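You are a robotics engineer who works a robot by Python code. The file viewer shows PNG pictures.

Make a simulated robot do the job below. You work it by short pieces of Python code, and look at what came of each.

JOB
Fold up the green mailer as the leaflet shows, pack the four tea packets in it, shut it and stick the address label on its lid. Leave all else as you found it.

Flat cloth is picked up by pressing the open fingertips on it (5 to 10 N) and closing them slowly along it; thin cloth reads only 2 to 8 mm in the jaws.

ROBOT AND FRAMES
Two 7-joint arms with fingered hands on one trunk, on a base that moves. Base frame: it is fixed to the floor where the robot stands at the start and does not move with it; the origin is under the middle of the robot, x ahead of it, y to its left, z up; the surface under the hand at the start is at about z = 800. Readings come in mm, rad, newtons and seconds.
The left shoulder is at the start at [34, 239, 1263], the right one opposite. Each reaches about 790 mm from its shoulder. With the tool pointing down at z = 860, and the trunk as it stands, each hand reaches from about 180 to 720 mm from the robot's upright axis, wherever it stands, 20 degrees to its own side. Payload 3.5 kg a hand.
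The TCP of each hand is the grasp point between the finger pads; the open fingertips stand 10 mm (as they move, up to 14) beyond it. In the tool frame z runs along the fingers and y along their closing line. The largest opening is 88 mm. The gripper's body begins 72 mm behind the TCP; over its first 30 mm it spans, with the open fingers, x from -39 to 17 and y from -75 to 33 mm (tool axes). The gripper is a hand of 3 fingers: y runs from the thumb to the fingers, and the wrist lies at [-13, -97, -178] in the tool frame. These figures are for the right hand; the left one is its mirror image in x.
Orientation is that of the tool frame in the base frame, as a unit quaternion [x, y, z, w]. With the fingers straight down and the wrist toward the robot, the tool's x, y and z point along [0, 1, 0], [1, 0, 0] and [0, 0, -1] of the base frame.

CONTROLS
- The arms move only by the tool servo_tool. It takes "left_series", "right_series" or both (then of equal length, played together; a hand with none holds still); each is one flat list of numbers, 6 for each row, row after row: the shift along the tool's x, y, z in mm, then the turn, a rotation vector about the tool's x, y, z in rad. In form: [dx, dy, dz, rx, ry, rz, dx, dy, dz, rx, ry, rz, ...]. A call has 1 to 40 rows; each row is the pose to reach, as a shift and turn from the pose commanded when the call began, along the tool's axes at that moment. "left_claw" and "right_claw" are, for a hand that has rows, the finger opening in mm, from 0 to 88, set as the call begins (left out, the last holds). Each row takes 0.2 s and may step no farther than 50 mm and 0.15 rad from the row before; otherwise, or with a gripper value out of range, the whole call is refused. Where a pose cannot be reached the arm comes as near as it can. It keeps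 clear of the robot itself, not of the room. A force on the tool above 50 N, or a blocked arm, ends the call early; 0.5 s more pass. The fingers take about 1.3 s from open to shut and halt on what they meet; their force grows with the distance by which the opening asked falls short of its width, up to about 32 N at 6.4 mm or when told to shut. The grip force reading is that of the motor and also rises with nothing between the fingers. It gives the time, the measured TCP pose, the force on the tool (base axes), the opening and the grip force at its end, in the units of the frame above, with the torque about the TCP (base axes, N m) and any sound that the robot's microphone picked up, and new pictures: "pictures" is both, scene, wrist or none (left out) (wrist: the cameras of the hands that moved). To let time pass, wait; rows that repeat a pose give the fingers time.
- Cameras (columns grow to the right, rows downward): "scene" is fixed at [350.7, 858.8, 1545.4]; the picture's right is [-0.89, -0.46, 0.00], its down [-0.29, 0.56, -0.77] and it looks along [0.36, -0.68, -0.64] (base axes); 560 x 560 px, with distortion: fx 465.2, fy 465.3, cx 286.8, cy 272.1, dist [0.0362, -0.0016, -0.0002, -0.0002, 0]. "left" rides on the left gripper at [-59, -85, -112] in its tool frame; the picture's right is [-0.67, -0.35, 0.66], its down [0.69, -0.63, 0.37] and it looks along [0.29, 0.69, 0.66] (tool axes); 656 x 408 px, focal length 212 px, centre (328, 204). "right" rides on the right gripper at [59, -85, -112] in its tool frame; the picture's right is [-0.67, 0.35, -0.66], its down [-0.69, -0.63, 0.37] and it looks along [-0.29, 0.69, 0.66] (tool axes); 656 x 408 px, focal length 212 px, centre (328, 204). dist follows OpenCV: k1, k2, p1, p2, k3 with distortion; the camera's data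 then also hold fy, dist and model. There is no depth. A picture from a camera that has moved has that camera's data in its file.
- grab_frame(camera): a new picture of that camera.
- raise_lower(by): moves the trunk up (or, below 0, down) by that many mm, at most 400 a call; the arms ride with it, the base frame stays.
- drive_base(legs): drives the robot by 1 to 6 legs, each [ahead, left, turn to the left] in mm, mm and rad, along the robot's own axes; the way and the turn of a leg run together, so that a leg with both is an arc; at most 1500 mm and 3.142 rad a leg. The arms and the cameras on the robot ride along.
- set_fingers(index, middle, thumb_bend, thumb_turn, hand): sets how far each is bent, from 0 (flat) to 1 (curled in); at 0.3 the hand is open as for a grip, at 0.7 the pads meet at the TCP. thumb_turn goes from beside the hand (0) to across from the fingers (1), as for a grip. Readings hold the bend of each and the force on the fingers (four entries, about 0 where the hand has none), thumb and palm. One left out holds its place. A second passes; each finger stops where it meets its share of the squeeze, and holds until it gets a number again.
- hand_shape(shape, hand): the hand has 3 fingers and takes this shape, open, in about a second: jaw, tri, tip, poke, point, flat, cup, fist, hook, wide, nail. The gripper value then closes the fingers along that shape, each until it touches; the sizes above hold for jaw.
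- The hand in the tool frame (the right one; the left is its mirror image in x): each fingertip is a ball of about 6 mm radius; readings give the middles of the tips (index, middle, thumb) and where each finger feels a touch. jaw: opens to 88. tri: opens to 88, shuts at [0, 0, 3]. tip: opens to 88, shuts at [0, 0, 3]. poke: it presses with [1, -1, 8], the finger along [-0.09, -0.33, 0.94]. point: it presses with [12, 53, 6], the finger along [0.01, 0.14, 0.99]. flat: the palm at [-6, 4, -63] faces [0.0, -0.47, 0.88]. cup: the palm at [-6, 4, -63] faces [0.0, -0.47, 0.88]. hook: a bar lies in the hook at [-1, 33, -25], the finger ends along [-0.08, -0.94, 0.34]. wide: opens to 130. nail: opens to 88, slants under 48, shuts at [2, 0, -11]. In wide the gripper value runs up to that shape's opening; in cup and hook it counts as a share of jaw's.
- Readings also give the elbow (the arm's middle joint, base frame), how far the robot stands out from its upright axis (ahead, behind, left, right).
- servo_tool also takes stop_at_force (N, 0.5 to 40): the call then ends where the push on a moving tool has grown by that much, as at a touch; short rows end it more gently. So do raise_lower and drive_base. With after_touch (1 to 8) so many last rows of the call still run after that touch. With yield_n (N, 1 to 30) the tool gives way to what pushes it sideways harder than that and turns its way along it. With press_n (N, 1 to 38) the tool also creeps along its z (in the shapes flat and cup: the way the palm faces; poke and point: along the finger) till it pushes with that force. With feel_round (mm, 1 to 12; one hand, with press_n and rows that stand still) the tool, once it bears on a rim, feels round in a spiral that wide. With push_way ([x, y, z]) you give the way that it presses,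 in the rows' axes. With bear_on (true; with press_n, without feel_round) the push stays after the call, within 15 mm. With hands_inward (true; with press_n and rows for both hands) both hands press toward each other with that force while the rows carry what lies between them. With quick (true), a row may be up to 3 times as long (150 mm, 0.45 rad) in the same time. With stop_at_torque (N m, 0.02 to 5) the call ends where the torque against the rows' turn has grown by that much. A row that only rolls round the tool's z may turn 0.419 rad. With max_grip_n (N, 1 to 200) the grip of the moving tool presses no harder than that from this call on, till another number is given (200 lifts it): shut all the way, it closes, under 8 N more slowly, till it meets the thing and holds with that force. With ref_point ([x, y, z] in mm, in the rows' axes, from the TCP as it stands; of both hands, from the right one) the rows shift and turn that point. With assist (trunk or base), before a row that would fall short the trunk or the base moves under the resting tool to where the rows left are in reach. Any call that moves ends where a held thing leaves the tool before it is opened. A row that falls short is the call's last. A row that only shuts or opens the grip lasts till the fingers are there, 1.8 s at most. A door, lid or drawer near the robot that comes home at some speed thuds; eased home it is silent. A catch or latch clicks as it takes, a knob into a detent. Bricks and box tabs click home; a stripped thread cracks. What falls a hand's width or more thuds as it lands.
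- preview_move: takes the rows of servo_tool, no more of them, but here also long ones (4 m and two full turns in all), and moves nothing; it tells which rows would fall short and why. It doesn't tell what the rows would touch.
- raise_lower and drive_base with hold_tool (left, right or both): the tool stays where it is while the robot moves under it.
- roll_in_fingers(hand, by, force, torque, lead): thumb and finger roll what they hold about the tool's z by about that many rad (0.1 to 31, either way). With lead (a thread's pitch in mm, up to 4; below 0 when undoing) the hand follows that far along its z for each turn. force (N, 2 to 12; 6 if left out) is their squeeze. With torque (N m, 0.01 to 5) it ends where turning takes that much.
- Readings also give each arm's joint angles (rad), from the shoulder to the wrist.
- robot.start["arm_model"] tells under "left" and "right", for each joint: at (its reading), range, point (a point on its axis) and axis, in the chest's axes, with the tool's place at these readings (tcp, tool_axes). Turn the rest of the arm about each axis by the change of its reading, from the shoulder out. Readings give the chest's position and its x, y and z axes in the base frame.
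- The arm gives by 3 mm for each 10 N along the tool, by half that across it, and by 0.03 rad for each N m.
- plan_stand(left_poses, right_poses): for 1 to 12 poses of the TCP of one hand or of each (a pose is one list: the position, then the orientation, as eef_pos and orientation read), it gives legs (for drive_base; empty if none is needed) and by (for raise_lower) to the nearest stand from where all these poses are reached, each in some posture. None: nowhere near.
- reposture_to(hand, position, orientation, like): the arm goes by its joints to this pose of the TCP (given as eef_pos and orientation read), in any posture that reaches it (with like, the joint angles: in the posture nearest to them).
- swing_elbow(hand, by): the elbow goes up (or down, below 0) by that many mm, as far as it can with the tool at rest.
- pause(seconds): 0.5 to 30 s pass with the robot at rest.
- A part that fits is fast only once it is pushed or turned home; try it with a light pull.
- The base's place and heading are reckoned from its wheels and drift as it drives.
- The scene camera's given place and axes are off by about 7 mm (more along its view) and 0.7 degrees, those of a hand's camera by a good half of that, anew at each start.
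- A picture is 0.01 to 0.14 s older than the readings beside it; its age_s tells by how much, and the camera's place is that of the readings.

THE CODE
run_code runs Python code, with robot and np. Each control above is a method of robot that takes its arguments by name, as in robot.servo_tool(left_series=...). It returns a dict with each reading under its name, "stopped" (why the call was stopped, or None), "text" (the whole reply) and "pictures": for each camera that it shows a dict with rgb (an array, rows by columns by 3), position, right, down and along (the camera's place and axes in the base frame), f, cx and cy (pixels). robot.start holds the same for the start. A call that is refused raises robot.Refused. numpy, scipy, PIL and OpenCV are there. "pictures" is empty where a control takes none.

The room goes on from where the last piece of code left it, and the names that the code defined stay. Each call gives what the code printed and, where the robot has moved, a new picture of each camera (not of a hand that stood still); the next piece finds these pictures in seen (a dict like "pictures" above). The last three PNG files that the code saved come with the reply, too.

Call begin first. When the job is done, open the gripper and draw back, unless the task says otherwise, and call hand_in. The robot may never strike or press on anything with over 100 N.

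Request:
begin()

```text
The code runs in /workdir/runs/start0.
t: 0.0
left_eef_pos: [512.8, 182.7, 1054.6]
left_orientation: [0.707, 0.707, -0.001, -0.001]
left_wrist_force: [-0.1, -0.5, 0.3]
left_wrist_torque: [0.0, 0.03, -0.01]
left_gripper_width: 87.8
left_finger_force: 0.1
left_shape: jaw
left_bend: [0.3, 0.3, 0.3, 0.97]
left_finger forces: [0.0, 0.0, 0.1, 0.1, 0.0, 0.0]
left_fingertips: [[-4.7, 48.8, 1.5], [9.0, 50.3, 3.3], [-0.1, -50.1, 1.4]]
left_joint angles: [0.639, -0.012, 0.082, 1.923, 0.792, -2.344, 0.939]
left_elbow: [219.3, 216.2, 1024.1]
right_eef_pos: [413.8, -195.3, 1004.1]
right_orientation: [0.706, 0.708, -0.001, 0.0]
right_wrist_force: [0.6, 0.9, -1.2]
right_wrist_torque: [0.05, 0.02, -0.01]
right_gripper_width: 87.4
right_finger_force: 0.1
right_shape: jaw
right_bend: [0.3, 0.3, 0.3, 0.97]
right_finger forces: [0.0, 0.1, 0.0, 0.0, 0.1, 0.0]
right_fingertips: [[4.6, 49.1, 1.8], [-9.4, 49.6, 2.3], [-0.2, -49.7, 0.3]]
right_joint angles: [0.276, -0.103, 0.016, 2.276, 0.735, -2.342, 0.845]
right_elbow: [119.5, -201.0, 974.3]
trunk travel left (down, up): [-335.0, 120.0]
robot x, y, heading: [1.0, -0.9, -0.002]
stands out: [577.0, 230.0, 304.0, 303.0]
chest position: [-15.4, 0.1, 1259.1]
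chest axes: [[0.9991, 0.0, -0.0416], [0.0, 1.0, 0.0], [0.0416, 0.0, 0.9991]]
at 0 s; pictures: scene, right, left
```

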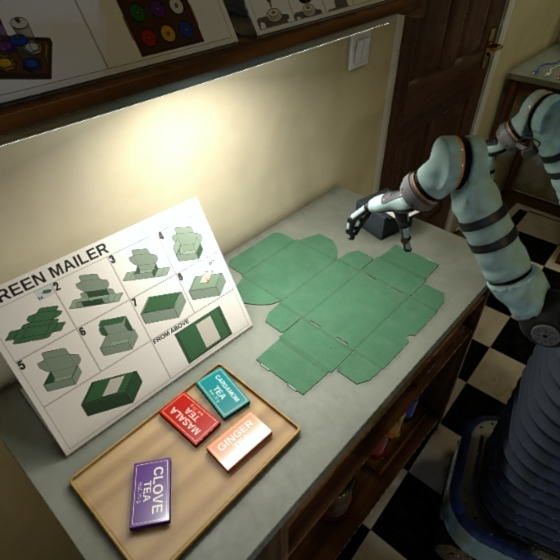

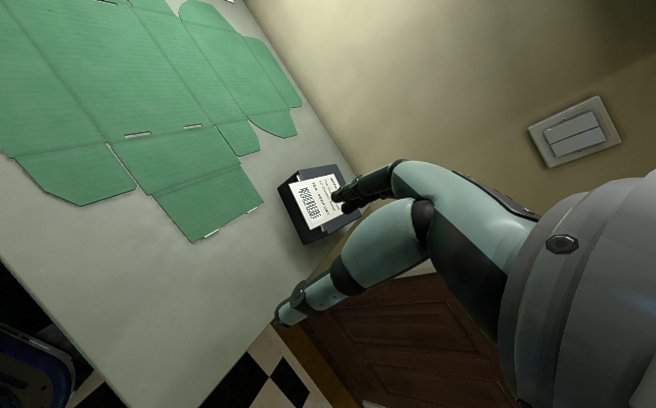

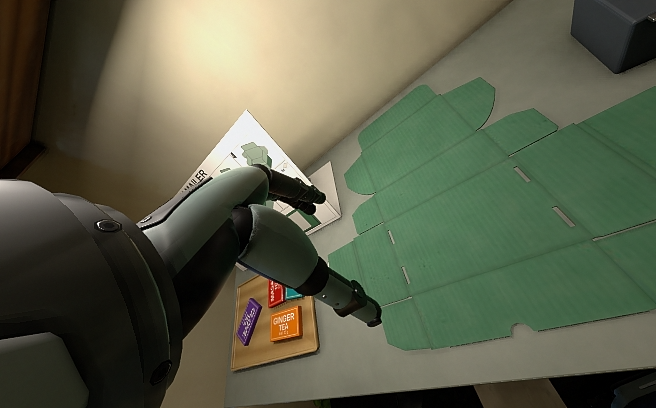

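```python
from PIL import Image
import cv2
print(robot.start.keys())
print(robot.start['arm_model'])
for k,p in robot.start['pictures'].items():
    print(k,{a:b for a,b in p.items() if a!='rgb'})
s=robot.start['pictures']['scene']['rgb']
Image.fromarray(s[190:460,0:270]).resize((1080,1080),Image.LANCZOS).save('a.png')
Image.fromarray(s[180:420,220:480]).resize((1300,1200),Image.LANCZOS).save('b.png')
```

```text
dict_keys(['stopped', 'text', 't', 'left_eef_pos', 'left_orientation', 'left_wrist_force', 'left_wrist_torque', 'left_gripper_width', 'left_finger_force', 'left_shape', 'left_bend', 'left_finger forces', 'left_fingertips', 'left_joint angles', 'left_elbow', 'right_eef_pos', 'right_orientation', 'right_wrist_force', 'right_wrist_torque', 'right_gripper_width', 'right_finger_force', 'right_shape', 'right_bend', 'right_finger forces', 'right_fingertips', 'right_joint angles', 'right_elbow', 'trunk travel left (down, up)', 'robot x, y, heading', 'stands out', 'chest position', 'chest axes', 'pictures', 'arm_model'])
{'left': {'at': [0.63862, -0.01169, 0.08255, 1.92335, 0.7929, -2.34328, 0.93846], 'range': [[-1.15192, 2.96706], [-0.40143, 2.56563], [-2.56563, 2.56563], [0.03491, 2.51327], [-2.86234, 2.86234], [-2.86234, 2.86234], [-3.00197, 3.00197]], 'point': [[37.5, 173.0, 1.1], [49.3, 239.2, 4.9], [100.7, 233.2, -69.1], [244.2, 216.3, -225.4], [319.6, 207.5, -166.8], [430.0, 194.8, -7.3], [464.9, 194.8, -49.8]], 'axis': [[0.0006, -0.9553, -0.2955], [0.8018, -0.1762, 0.571], [-0.569, 0.0671, 0.8196], [-0.1159, -0.9933, 0.0009], [-0.5677, 0.0655, -0.8207], [-0.8572, -0.5118, -0.0574], [-0.6353, 0.0, 0.7723]], 'slides': [False, False, False, False, False, False, False], 'tcp': [534.4, 182.1, -180.8], 'tool_axes': [[0.0, 1.0, 0.0], [0.9991, 0.0, 0.0426], [0.0426, 0.0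, -0.9991]]}, 'right': {'at': [0.27646, -0.10228, 0.01588, 2.27539, 0.73478, -2.34223, 0.84509], 'range': [[-1.15192, 2.96706], [-0.40143, 2.56563], [-2.56563, 2.56563], [0.03491, 2.51327], [-2.86234, 2.86234], [-2.86234, 2.86234], [-3.00197, 3.00197]], 'point': [[37.5, -173.0, 1.1], [42.9, -240.2, 1.9], [65.8, -230.0, -85.0], [146.9, -204.4, -280.0], [222.6, -202.9, -221.1], [333.4, -207.5, -61.4], [368.3, -207.5, -103.9]], 'axis': [[-0.0006, -0.9553, 0.2955], [-0.9615, -0.0807, -0.2626], [0.253, 0.1125, -0.9609], [0.0917, -0.9915, -0.0919], [0.5698, -0.0234, 0.8214], [0.818, -0.5747, 0.025], [0.6351, 0.0, -0.7724]], 'slides': [False, False, False, False, False, False, False], 'tcp': [437.7, -194.8, -235.0], 'tool_axes': [[0.0, 1.0, 0.0], [0.9991, 0.0, 0.0424], [0.0424, 0.0, -0.9991]]}}
scene {'position': array([ 350.7,  858.8, 1545.4]), 'right': array([-0.8866, -0.4626,  0.    ]), 'down': array([-0.2941,  0.5636, -0.7719]), 'along': array([ 0.3571, -0.6843, -0.6357]), 'f': 465.2, 'cx': 286.8, 'cy': 272.1, 'fy': 465.3, 'dist': array([ 0.0362, -0.0016, -0.0002, -0.0002,  0.    ]), 'model': 'radial', 'age_s': 0.046}
right {'position': array([ 330.5, -134.4, 1115.1]), 'right': array([ 0.3494, -0.6705,  0.6545]), 'down': array([-0.6305, -0.6849, -0.3651]), 'along': array([ 0.693 , -0.2851, -0.6621]), 'f': 211.8, 'cx': 328.0, 'cy': 204.0, 'age_s': 0.025}
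left {'position': array([ 428.4,  123.5, 1166.7]), 'right': array([-0.3491, -0.6699, -0.6553]), 'down': array([-0.6299,  0.6854, -0.3651]), 'along': array([ 0.6938,  0.2854, -0.6613]), 'f': 211.8, 'cx': 328.0, 'cy': 204.0, 'age_s': 0.022}
at 0 s; pictures: a.png, b.png
```

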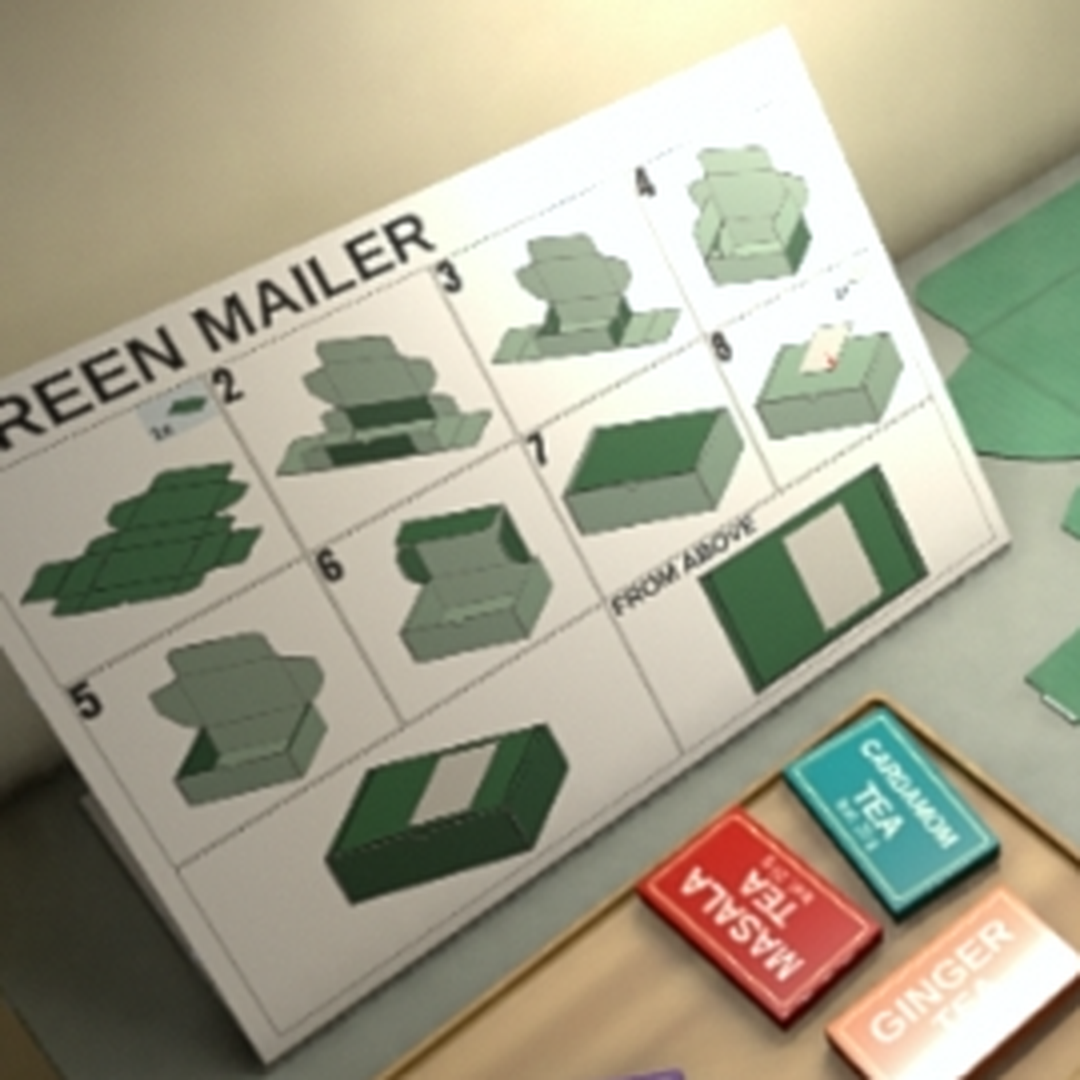

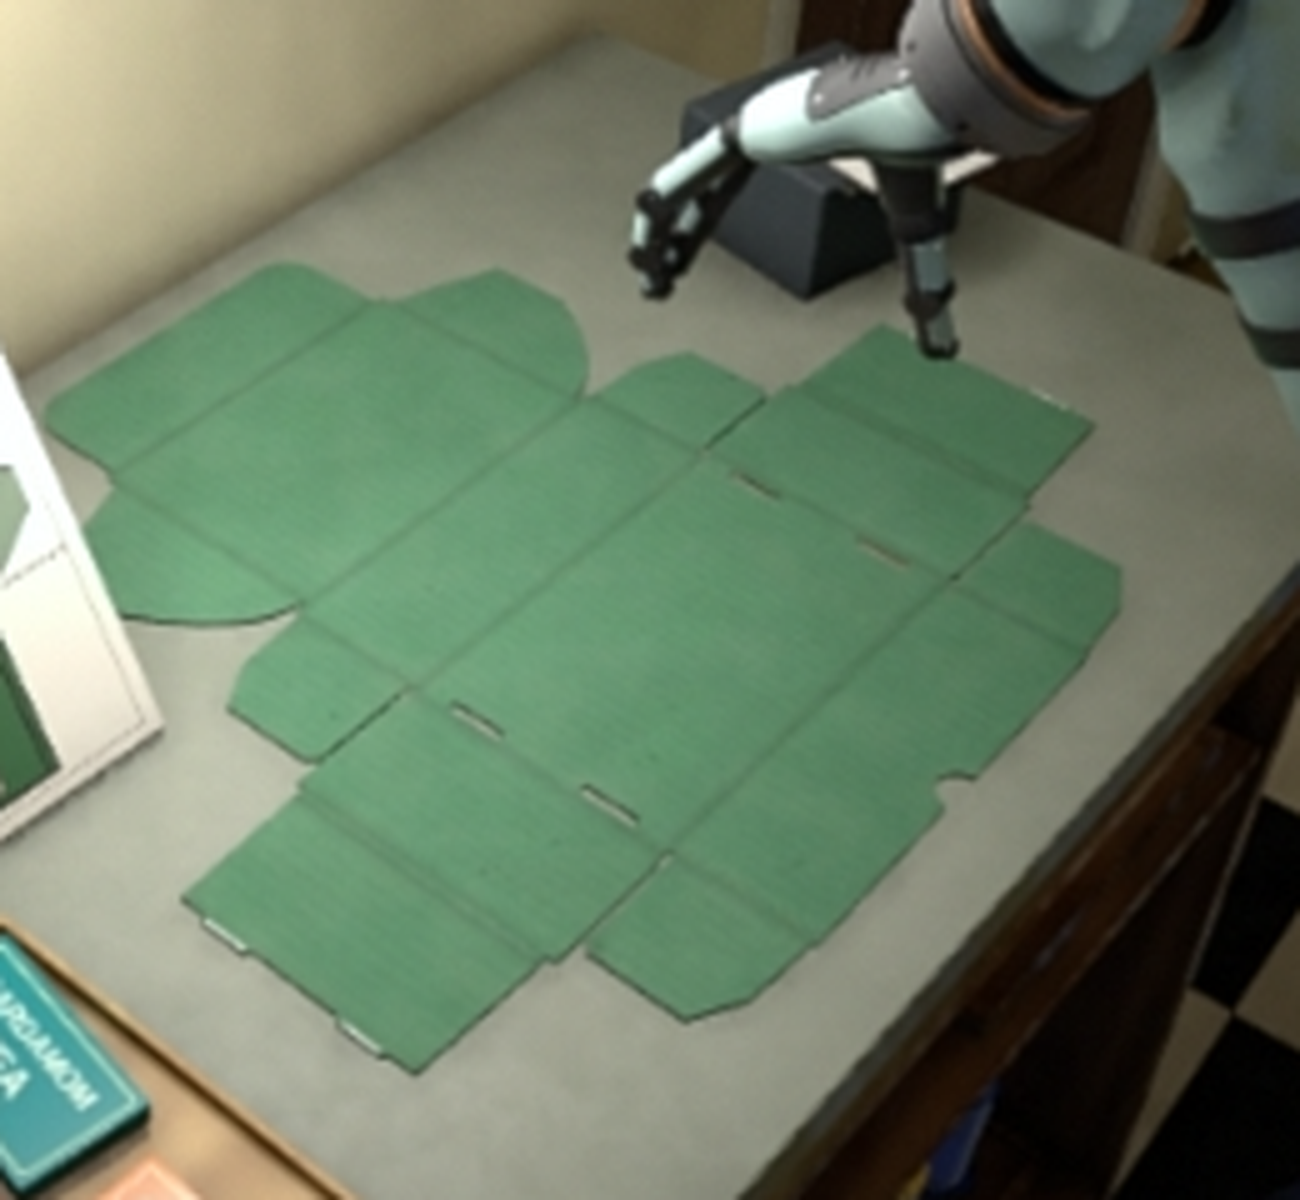

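```python
lib = r'''
import numpy as np, cv2, time
from PIL import Image, ImageDraw
from scipy.spatial.transform import Rotation as Rot, Slerp
np.set_printoptions(precision=1, suppress=True, linewidth=160)
def proj(p, X):
    X=np.asarray(X,float); d=X-p['position']
    x=d@p['right']; y=d@p['down']; z=d@p['along']
    z=np.where(z<1e-3,np.nan,z)
    x=x/z; y=y/z
    if 'dist' in p:
        k1,k2,p1,p2,k3=p['dist']; r2=x*x+y*y
        c=1+k1*r2+k2*r2*r2+k3*r2**3
        x,y=x*c+2*p1*x*y+p2*(r2+2*x*x), y*c+p1*(r2+2*y*y)+2*p2*x*y
    return np.stack([p['f']*x+p['cx'], p.get('fy',p['f'])*y+p['cy']],-1)
def ray(p,u,v):
    x=(u-p['cx'])/p['f']; y=(v-p['cy'])/p.get('fy',p['f'])
    if 'dist' in p:
        K=np.array([[p['f'],0,p['cx']],[0,p['fy'],p['cy']],[0,0,1]])
        x,y=cv2.undistortPoints(np.array([[[u,v]]],float),K,np.array(p['dist']))[0,0]
    d=x*p['right']+y*p['down']+p['along']
    return d/np.linalg.norm(d)
def onz(p,u,v,z):
    d=ray(p,u,v); return p['position']+d*(z-p['position'][2])/d[2]
def tri(obs):
    A=np.zeros((3,3)); b=np.zeros(3)
    for p,u,v in obs:
        d=ray(p,u,v); M=np.eye(3)-np.outer(d,d); A+=M; b+=M@p['position']
    X=np.linalg.solve(A,b)
    return X,[float(np.linalg.norm(np.cross(X-p['position'],ray(p,u,v)))) for p,u,v in obs]
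def ortho(p,z,x0,x1,y0,y1,s=2,grid=50):
    # picture: up = +x, left = +y
    xs=x1-np.arange(int((x1-x0)*s))/s; ys=y1-np.arange(int((y1-y0)*s))/s
    X,Y=np.meshgrid(xs,ys,indexing='ij')
    uv=proj(p,np.stack([X,Y,np.full_like(X,z)],-1)); uv=np.nan_to_num(uv,nan=-100).astype(np.float32)
    im=cv2.remap(np.ascontiguousarray(p['rgb']),uv[...,0],uv[...,1],cv2.INTER_CUBIC)
    im=Image.fromarray(im)
    if grid:
        d=ImageDraw.Draw(im)
        for x in range(int(np.ceil(x0/grid))*grid,int(x1)+1,grid):
            d.text((2,(x1-x)*s-10),str(x),fill=(255,255,0))
            for y in range(int(np.ceil(y0/grid))*grid,int(y1)+1,grid):
                u,v=(y1-y)*s,(x1-x)*s
                d.line([u-4,v,u+4,v],fill=(255,255,0)); d.line([u,v-4,u,v+4],fill=(255,255,0))
        for y in range(int(np.ceil(y0/grid))*grid,int(y1)+1,grid):
            d.text(((y1-y)*s+2,2),str(y),fill=(255,255,0))
    return im
def crop(p,u0,v0,u1,v1,s=4,gain=1.0):
    a=p['rgb'][v0:v1,u0:u1]
    if gain!=1: a=(255*(a/255.)**(1/gain)).astype(np.uint8)
    return Image.fromarray(a).resize(((u1-u0)*s,(v1-v0)*s),Image.BICUBIC)
'''
open('lib.py','w').write(lib); exec(lib)
P0=robot.start['pictures']
ortho(P0['scene'],800,250,900,-450,750,s=1.3).save('a.png')
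ortho(P0['left'],800,250,900,-450,750,s=1.3).save('b.png')
ortho(P0['right'],800,250,900,-450,750,s=1.3).save('c.png')
```

```text
at 0 s; pictures: a.png, b.png, c.png
```

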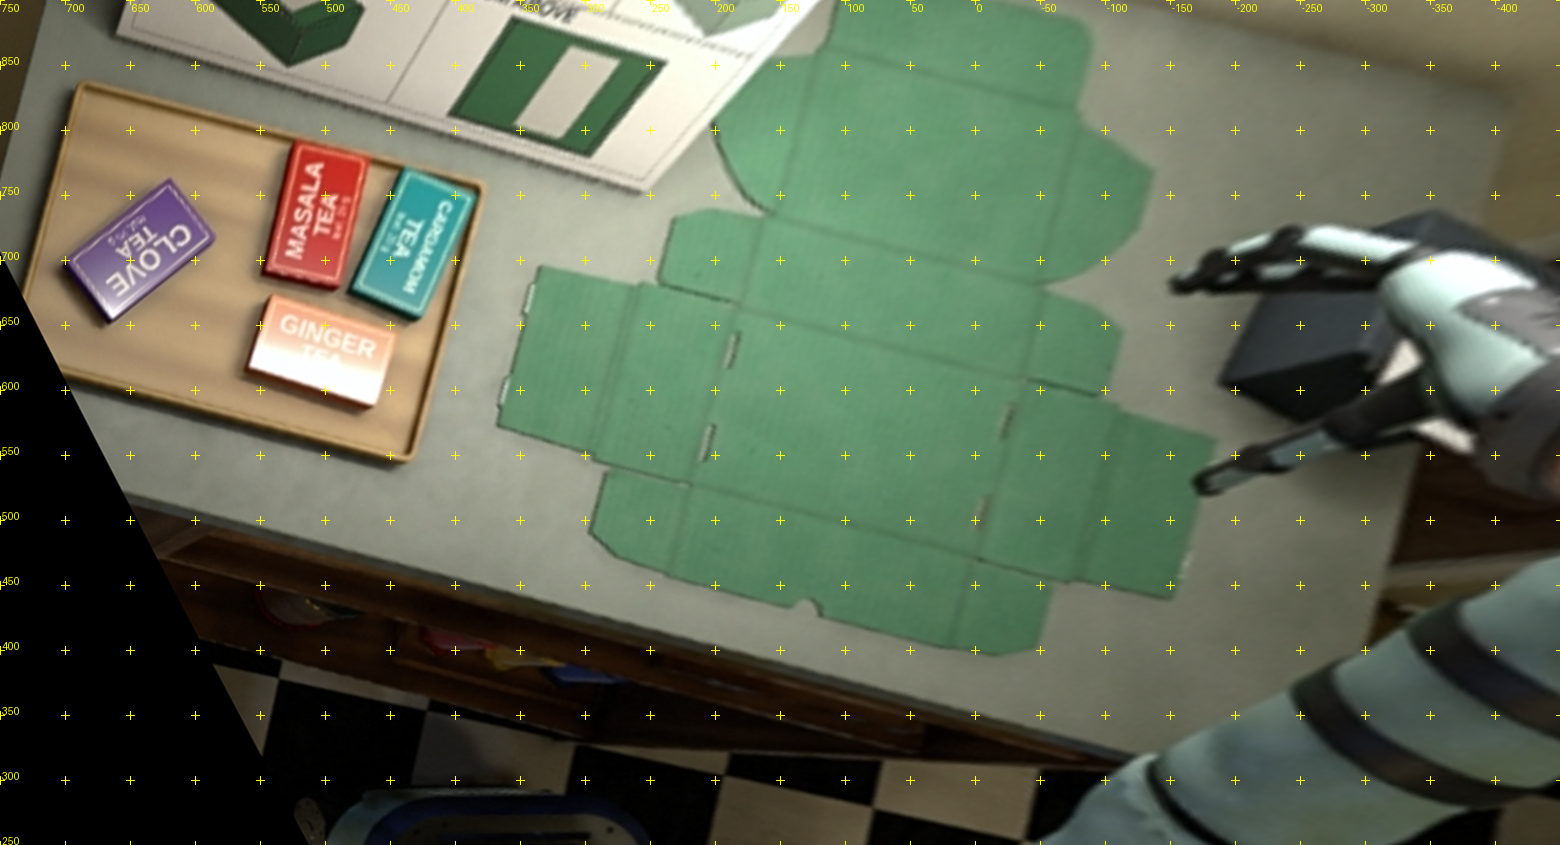

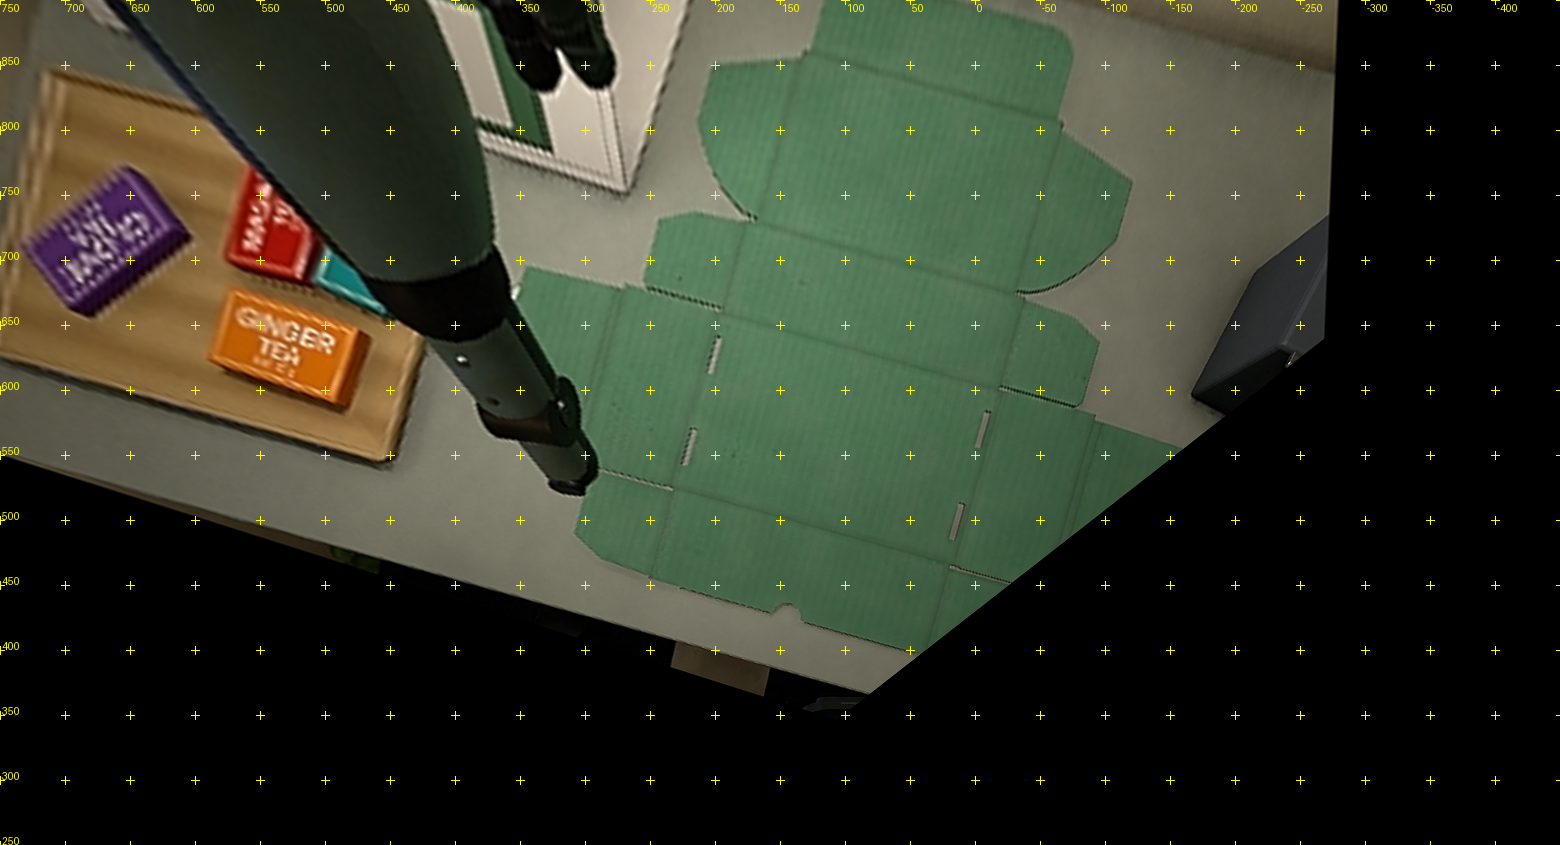

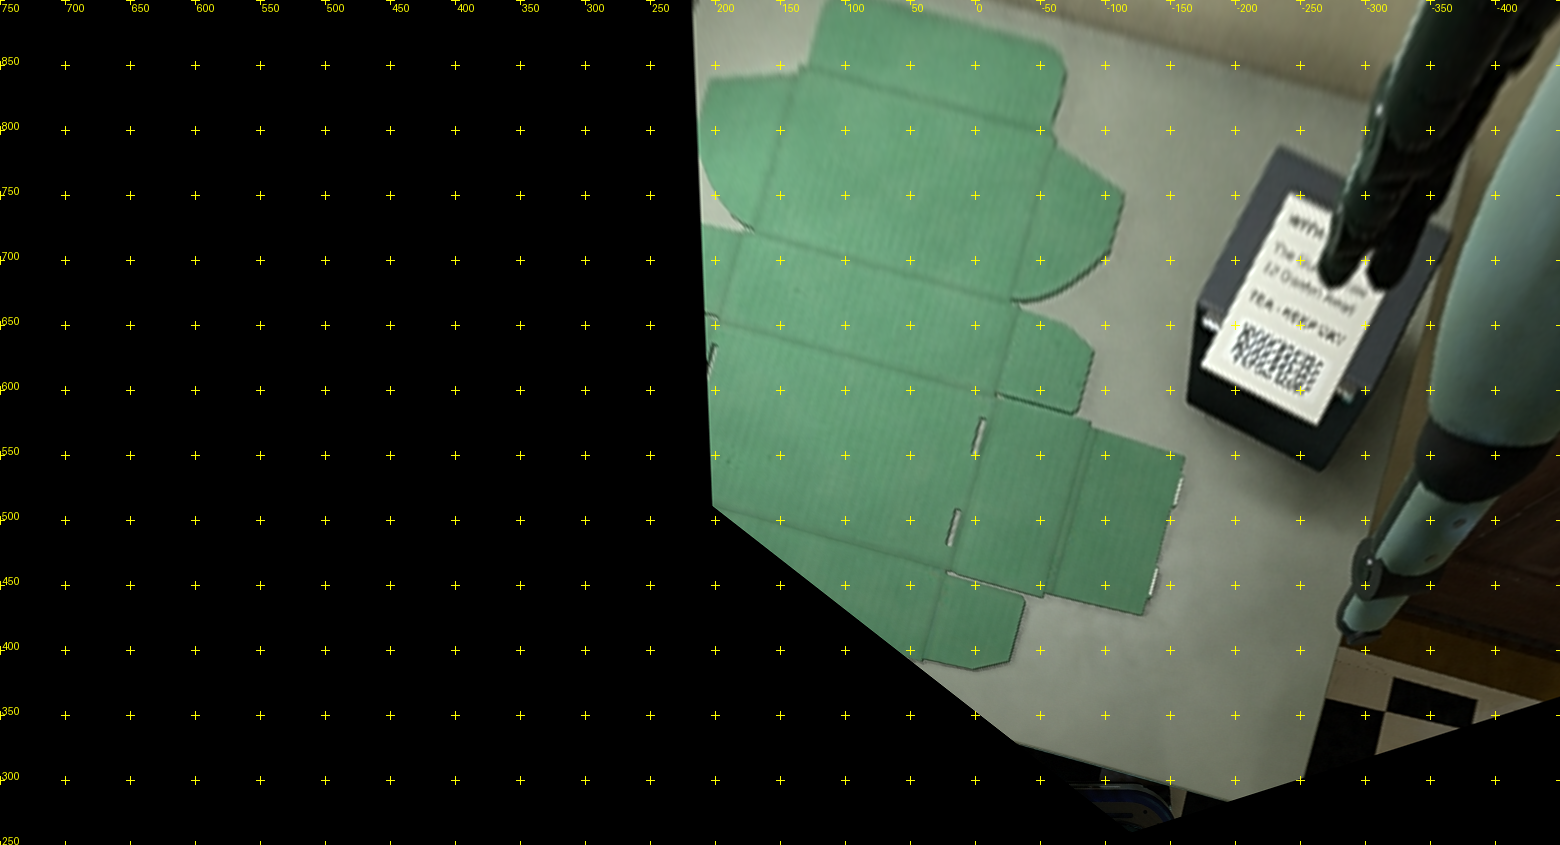

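```python
lib2 = r'''
S={'last':robot.start}
CMD={}
def meas(h,r=None):
    r=r or S['last']
    return np.array(r[h+'_eef_pos'],float), Rot.from_quat(r[h+'_orientation']).as_matrix()
def sync(h=None):
    for k in ([h] if h else ['left','right']): CMD[k]=meas(k)
def note(r):
    S['last']=r; return r
def brief(r=None,hs=('left','right')):
    r=r or S['last']
    s='t %.1f stop=%s'%(r['t'],r['stopped'])
    for h in hs:
        s+='\n  %s p=%s F=%s w=%.1f g=%.1f ff=%s'%(h,np.array(r[h+'_eef_pos']),np.array(r[h+'_wrist_force']),r[h+'_gripper_width'],r[h+'_finger_force'],np.array(r[h+'_finger forces']))
    ex=[l for l in r['text'].split('\n') if not (l.startswith(('left_','right_','t:','trunk tr','robot x','stands','chest')))]
    if ex: s+='\n  '+' | '.join(ex)
    print(s)
def interp(a,b,step,astep,n=None):
    (p0,R0),(p1,R1)=a,b
    rv=Rot.from_matrix(R0.T@R1).as_rotvec()
    if n is None: n=max(1,int(np.ceil(max(np.linalg.norm(p1-p0)/step,np.linalg.norm(rv)/astep)-1e-6)))
    return [(p0+(p1-p0)*i/n, R0@Rot.from_rotvec(rv*i/n).as_matrix()) for i in range(1,n+1)]
def rows_of(h,poses):
    p0,R0=CMD[h]; out=[]
    for p,R in poses:
        out+=list(R0.T@(p-p0))+list(Rot.from_matrix(R0.T@R).as_rotvec())
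    return [float(v) for v in out]
def play(L=None,R=None,**kw):
    # L,R: lists of absolute poses
    n=max(len(L or []),len(R or []))
    if L: L=L+[L[-1]]*(n-len(L))
    if R: R=R+[R[-1]]*(n-len(R))
    for i in range(0,n,40):
        a=dict(kw)
        if L: a['left_series']=rows_of('left',L[i:i+40])
        if R: a['right_series']=rows_of('right',R[i:i+40])
        r=note(robot.servo_tool(**a))
        for h,Q in (('left',L),('right',R)):
            if Q:
                if r['stopped'] or 'press_n' in kw or 'yield_n' in kw: sync(h)
                else:
                    CMD[h]=Q[i:i+40][-1]
                    e=np.linalg.norm(meas(h)[0]-CMD[h][0]); ea=np.linalg.norm(Rot.from_matrix(meas(h)[1].T@CMD[h][1]).as_rotvec())
                    if e>6 or ea>0.05: print('  !! %s off by %.1f mm %.3f rad'%(h,e,ea))
        if r['stopped']: print('  stopped:',r['stopped']); break
    return r
def path(h,wps,step=30,astep=0.1):
    cur=CMD[h]; out=[]
    for w in wps:
        w=(np.array(w[0],float) if w[0] is not None else cur[0], w[1] if w[1] is not None else cur[1])
        out+=interp(cur,w,step,astep); cur=w
    return out
def go(h,p=None,R=None,step=30,astep=0.1,claw=None,**kw):
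    Q=path(h,[(p,R)],step,astep)
    if claw is not None: kw[h+'_claw']=claw
    return play(**{'L' if h=='left' else 'R':Q},**kw)
def prev(h,p,R):
    r=robot.preview_move(**{h+'_series':rows_of(h,[(np.array(p,float),R)])}); return r['text']
RD=np.array([[0,1,0],[1,0,0],[0,0,-1.]]).T
def Rz(d): return Rot.from_euler('z',d,degrees=True).as_matrix()
def Ry(d): return Rot.from_euler('y',d,degrees=True).as_matrix()
def Rx(d): return Rot.from_euler('x',d,degrees=True).as_matrix()
def grab(c):
    r=robot.grab_frame(camera=c)
    return r['pictures'][c] if 'pictures' in r else r
'''
open('lib2.py','w').write(lib2); exec(lib2); sync()
print(prev('left',[600,420,1050],Rz(10)@RD))
print(prev('left',[640,480,1020],Rz(15)@Ry(-15)@RD))
r=robot.grab_frame(camera='left'); print(r.keys()); print(r['text'])
```

```text
every row is in reach
left fingertips at the last pose, as now bent (base frame): [[648.0, 423.0, 1050.0], [647.0, 437.0, 1049.0], [550.0, 411.0, 1051.0]]
every row is in reach
left fingertips at the last pose, as now bent (base frame): [[687.0, 487.0, 1033.0], [684.0, 501.0, 1032.0], [593.0, 467.0, 1008.0]]
dict_keys(['stopped', 'text', 'taken', 'pictures'])
taken
at 0 s; pictures: scene
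```

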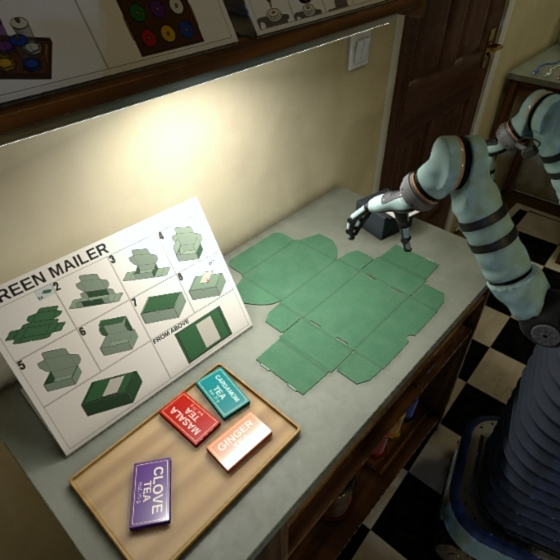

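```python
n=np.array([np.cos(np.radians(-15)),np.sin(np.radians(-15)),0]); tl=np.array([-n[1],n[0],0])
p=P0['scene']
for u,v in [(5,142),(200,78),(398,17),(420,8)]:
    d=ray(p,u,v)
    print([ (D,(p['position']+d*(D-p['position']@n)/(d@n)).round()) for D in (600,700,800,880)])
for u,v in [(0,390),(340,188),(230,258)]:
    X=onz(p,u,v,800); print(X, X@n, X@tl)
r=go('left',[560,400,1040],Rz(-5)@RD); brief()
```

```text
[(600, array([ 784.,  606., 1356.])), (700, array([ 873.,  554., 1317.])), (800, array([ 963.,  502., 1277.])), (880, array([1034.,  460., 1246.]))]
[(600, array([ 722.,  378., 1363.])), (700, array([ 799.,  278., 1325.])), (800, array([ 876.,  179., 1287.])), (880, array([ 938.,   99., 1257.]))]
[(600, array([ 606.,  -56., 1364.])), (700, array([ 659., -245., 1327.])), (800, array([ 712., -434., 1289.])), (880, array([ 754., -585., 1259.]))]
[(600, array([ 587., -127., 1368.])), (700, array([ 636., -331., 1331.])), (800, array([ 685., -534., 1294.])), (880, array([ 724., -697., 1265.]))]
[1090.3  622.3  800. ] 892.0470732100522 883.3057974465212
[ 814.6 -400.7  800. ] 890.5327786511256 -176.22378070341196
[927.9  73.7 800. ] 877.239498495851 311.37812642821496
t 2.7 stop=None
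  left p=[ 561.9  400.7 1039.1] F=[0.3 0.3 0.3] w=87.8 g=0.0 ff=[0.  0.  0.  0.  0.1 0. ]
  right p=[ 414.4 -194.8 1004.4] F=[ 0.1 -0.7  0.2] w=87.4 g=0.1 ff=[0. 0. 0. 0. 0. 0.]
  left joints allow a turn about the tool's z of: [1.396, -2.443]
at 3 s; pictures: scene, left
```

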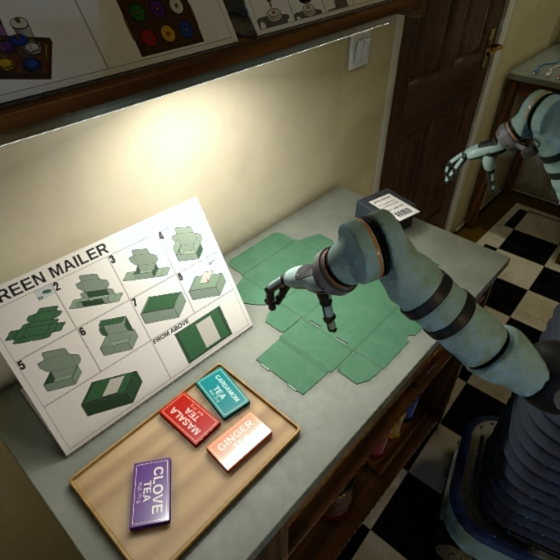

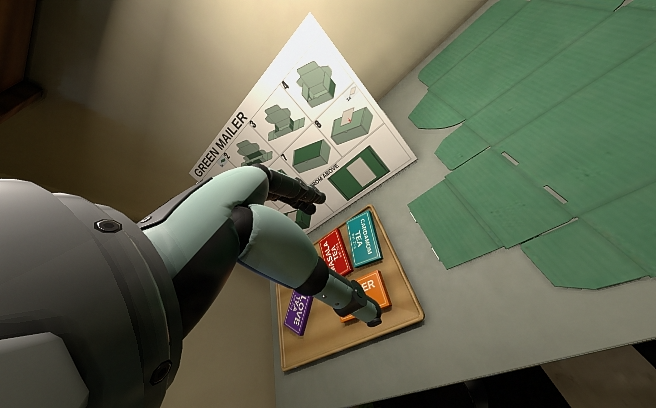

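```python
ps,pl=seen['scene'],seen['left']
TR,e=tri([(ps,196.5,197),(pl,310,12)]); print(TR,e,TR@n)
BR,e=tri([(ps,253,326),(pl,417,159)]); print(BR,e,BR@n)
BL=onz(ps,67,456,800); print(BL,BL@n)
print(prev('left',[670,590,1000],Rz(10)@RD))
```

```text
[ 888.5  219.8 1067. ] [1.3435510594713738, 1.3435510594716504] 801.3317551038406
[740.3 268.9 813.4] [1.4179626361684665, 1.4179626361686068] 645.519590455925
[872.4 660.9 800. ] 671.6469122203309
left hand would fall short: row 1 (row 1: the arm is stretched; short by 60.0 mm and 0.07 rad; the last pose is in reach with the trunk moved by -200.0 mm; with assist the robot looks for a place from which the rows are in reach)
left fingertips at the last pose, as now bent (base frame): [[718.0, 593.0, 1000.0], [717.0, 607.0, 999.0], [620.0, 581.0, 1001.0]]
at 3 s; pictures: scene
```

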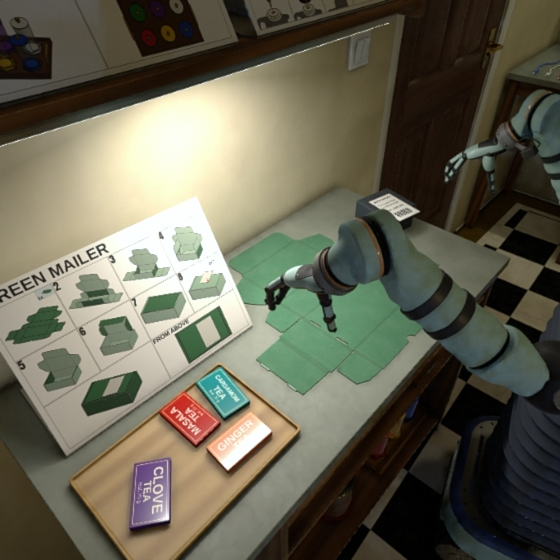

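```python
r=note(robot.drive_base(legs=[[0,0,-0.266],[0,246,0]])); sync(); brief(); print(r['robot x, y, heading'], r['stands out'])
```

```text
t 5.9 stop=None
  left p=[ 705.5  478.  1039.6] F=[ 0.1  0.3 -0.4] w=87.8 g=0.0 ff=[0.  0.  0.1 0.  0.  0.1]
  right p=[ 410.1  -56.2 1005.2] F=[0.9 0.  0.2] w=87.5 g=0.2 ff=[0.  0.1 0.  0.1 0.1 0. ]
[57.8, 234.9, -0.261] [627.0, 261.0, 482.0, 300.0]
at 6 s; pictures: scene, right, left
```

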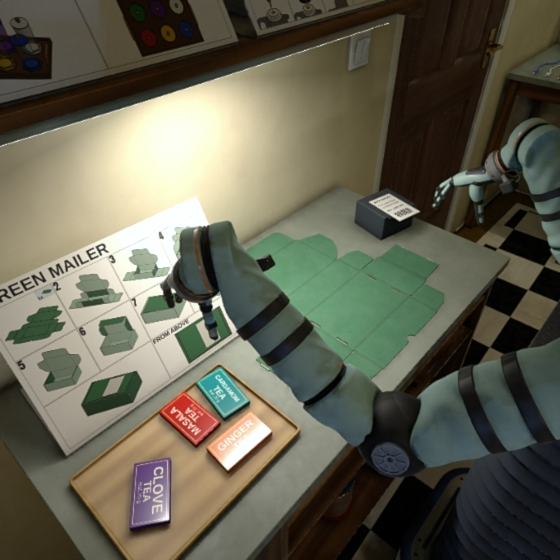

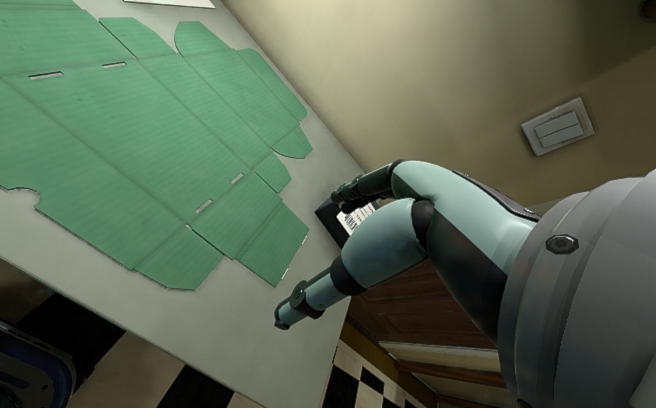

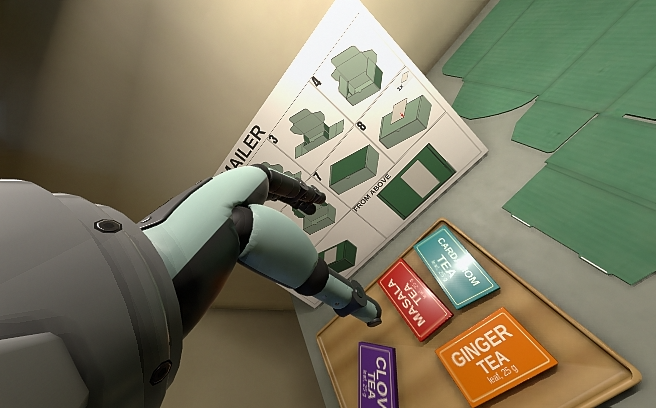

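```python
lib3 = r'''
WO=np.array([57.8,234.9,0.]); WR=Rz(-15.3)
def toW(X): return (np.asarray(X,float)-WO)@WR
def toB(X): return WR@np.asarray(X,float)+WO
def meas(h,r=None):
    r=r or S['last']
    return toW(r[h+'_eef_pos']), WR.T@Rot.from_quat(r[h+'_orientation']).as_matrix()
def force(h,r=None):
    r=r or S['last']; return np.array(r[h+'_wrist_force'])@WR
def tips(h,r=None):
    r=r or S['last']; p,R=meas(h,r); return p+np.array(r[h+'_fingertips'])@R.T
def camW(p):
    q=dict(p); q['position']=toW(p['position'])
    for k in ('right','down','along'): q[k]=np.array(p[k])@WR
    return q
def grab(c): return camW(robot.grab_frame(camera=c)['pictures'][c])
def brief(r=None,hs=('left','right')):
    r=r or S['last']
    s='t %.1f stop=%s'%(r['t'],r['stopped'])
    for h in hs:
        s+='\n  %s p=%s F=%s w=%.1f g=%.1f ff=%s'%(h,meas(h,r)[0],force(h,r),r[h+'_gripper_width'],r[h+'_finger_force'],np.array(r[h+'_finger forces']))
    ex=[l for l in r['text'].split('\n') if not (l.startswith(('left_','right_','t:','trunk tr','robot x','stands','chest')) or 'joints allow' in l)]
    if ex: s+='\n  '+' | '.join(ex)
    print(s)
def planeview(p,O,ex,ey,w,h,s=2):
    U,V=np.meshgrid(np.arange(int(w*s))/s,np.arange(int(h*s))/s)
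    X=np.array(O)+U[...,None]*np.array(ex)+V[...,None]*np.array(ey)
    uv=np.nan_to_num(proj(p,X),nan=-100).astype(np.float32)
    return Image.fromarray(cv2.remap(np.ascontiguousarray(p['rgb']),uv[...,0],uv[...,1],cv2.INTER_CUBIC))
'''
open('lib3.py','w').write(lib3); exec(lib3); sync(); brief()
TRw,BRw=toW(TR),toW(BR); print(TRw,BRw)
print(prev('left',[610,440,1010],Rz(20)@RD))
print(prev('left',[590,500,1010],Rz(25)@RD))
```

```text
t 5.9 stop=None
  left p=[ 560.6  405.4 1039.6] F=[ 0.   0.3 -0.4] w=87.8 g=0.0 ff=[0.  0.  0.1 0.  0.  0.1]
  right p=[ 416.6 -187.8 1005.2] F=[0.9 0.2 0.2] w=87.5 g=0.2 ff=[0.  0.1 0.  0.1 0.1 0. ]
[ 805.2  204.6 1067. ] [649.4 212.9 813.4]
every row is in reach
left fingertips at the last pose, as now bent (base frame): [[813.0, 496.0, 1009.0], [812.0, 510.0, 1008.0], [713.0, 493.0, 1010.0]]
every row is in reach
left fingertips at the last pose, as now bent (base frame): [[809.0, 564.0, 1009.0], [808.0, 578.0, 1008.0], [711.0, 552.0, 1010.0]]
at 6 s; pictures: scene
```

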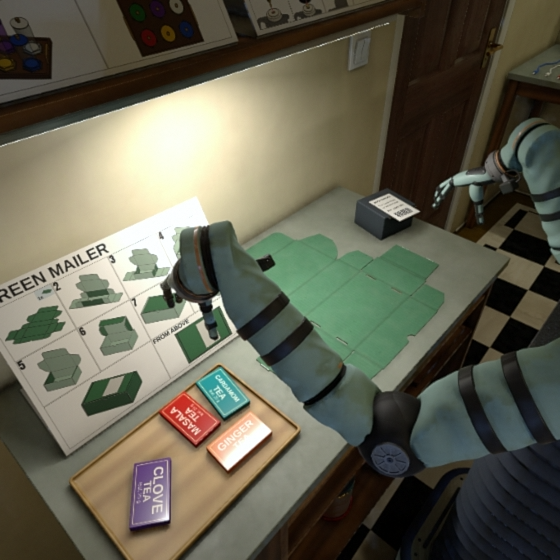

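```python
go('left',[610,440,1010],Rz(20)@RD); p1=grab('left')
go('left',[600,540,1010],Rz(30)@RD); p2=grab('left'); brief()
ey=(BRw-TRw); Lh=np.linalg.norm(ey); ey/=Lh
ex=np.array([0,-1.,0])
O=TRw-ex*450-ey*10
planeview(p1,O,ex,ey,470,330,s=3.2).save('a.png')
planeview(p2,O,ex,ey,470,330,s=3.2).save('b.png')
```

```text
t 8.6 stop=None
  left p=[ 600.5  540.9 1010.9] F=[-0.4  0.5 -0.2] w=87.8 g=0.0 ff=[0.1 0.1 0.1 0.  0.  0. ]
  right p=[ 417.1 -190.3 1005.4] F=[-0.   0.5  0.6] w=87.5 g=0.1 ff=[0.  0.1 0.  0.  0.  0. ]
at 9 s; pictures: scene, left, a.png, b.png
```

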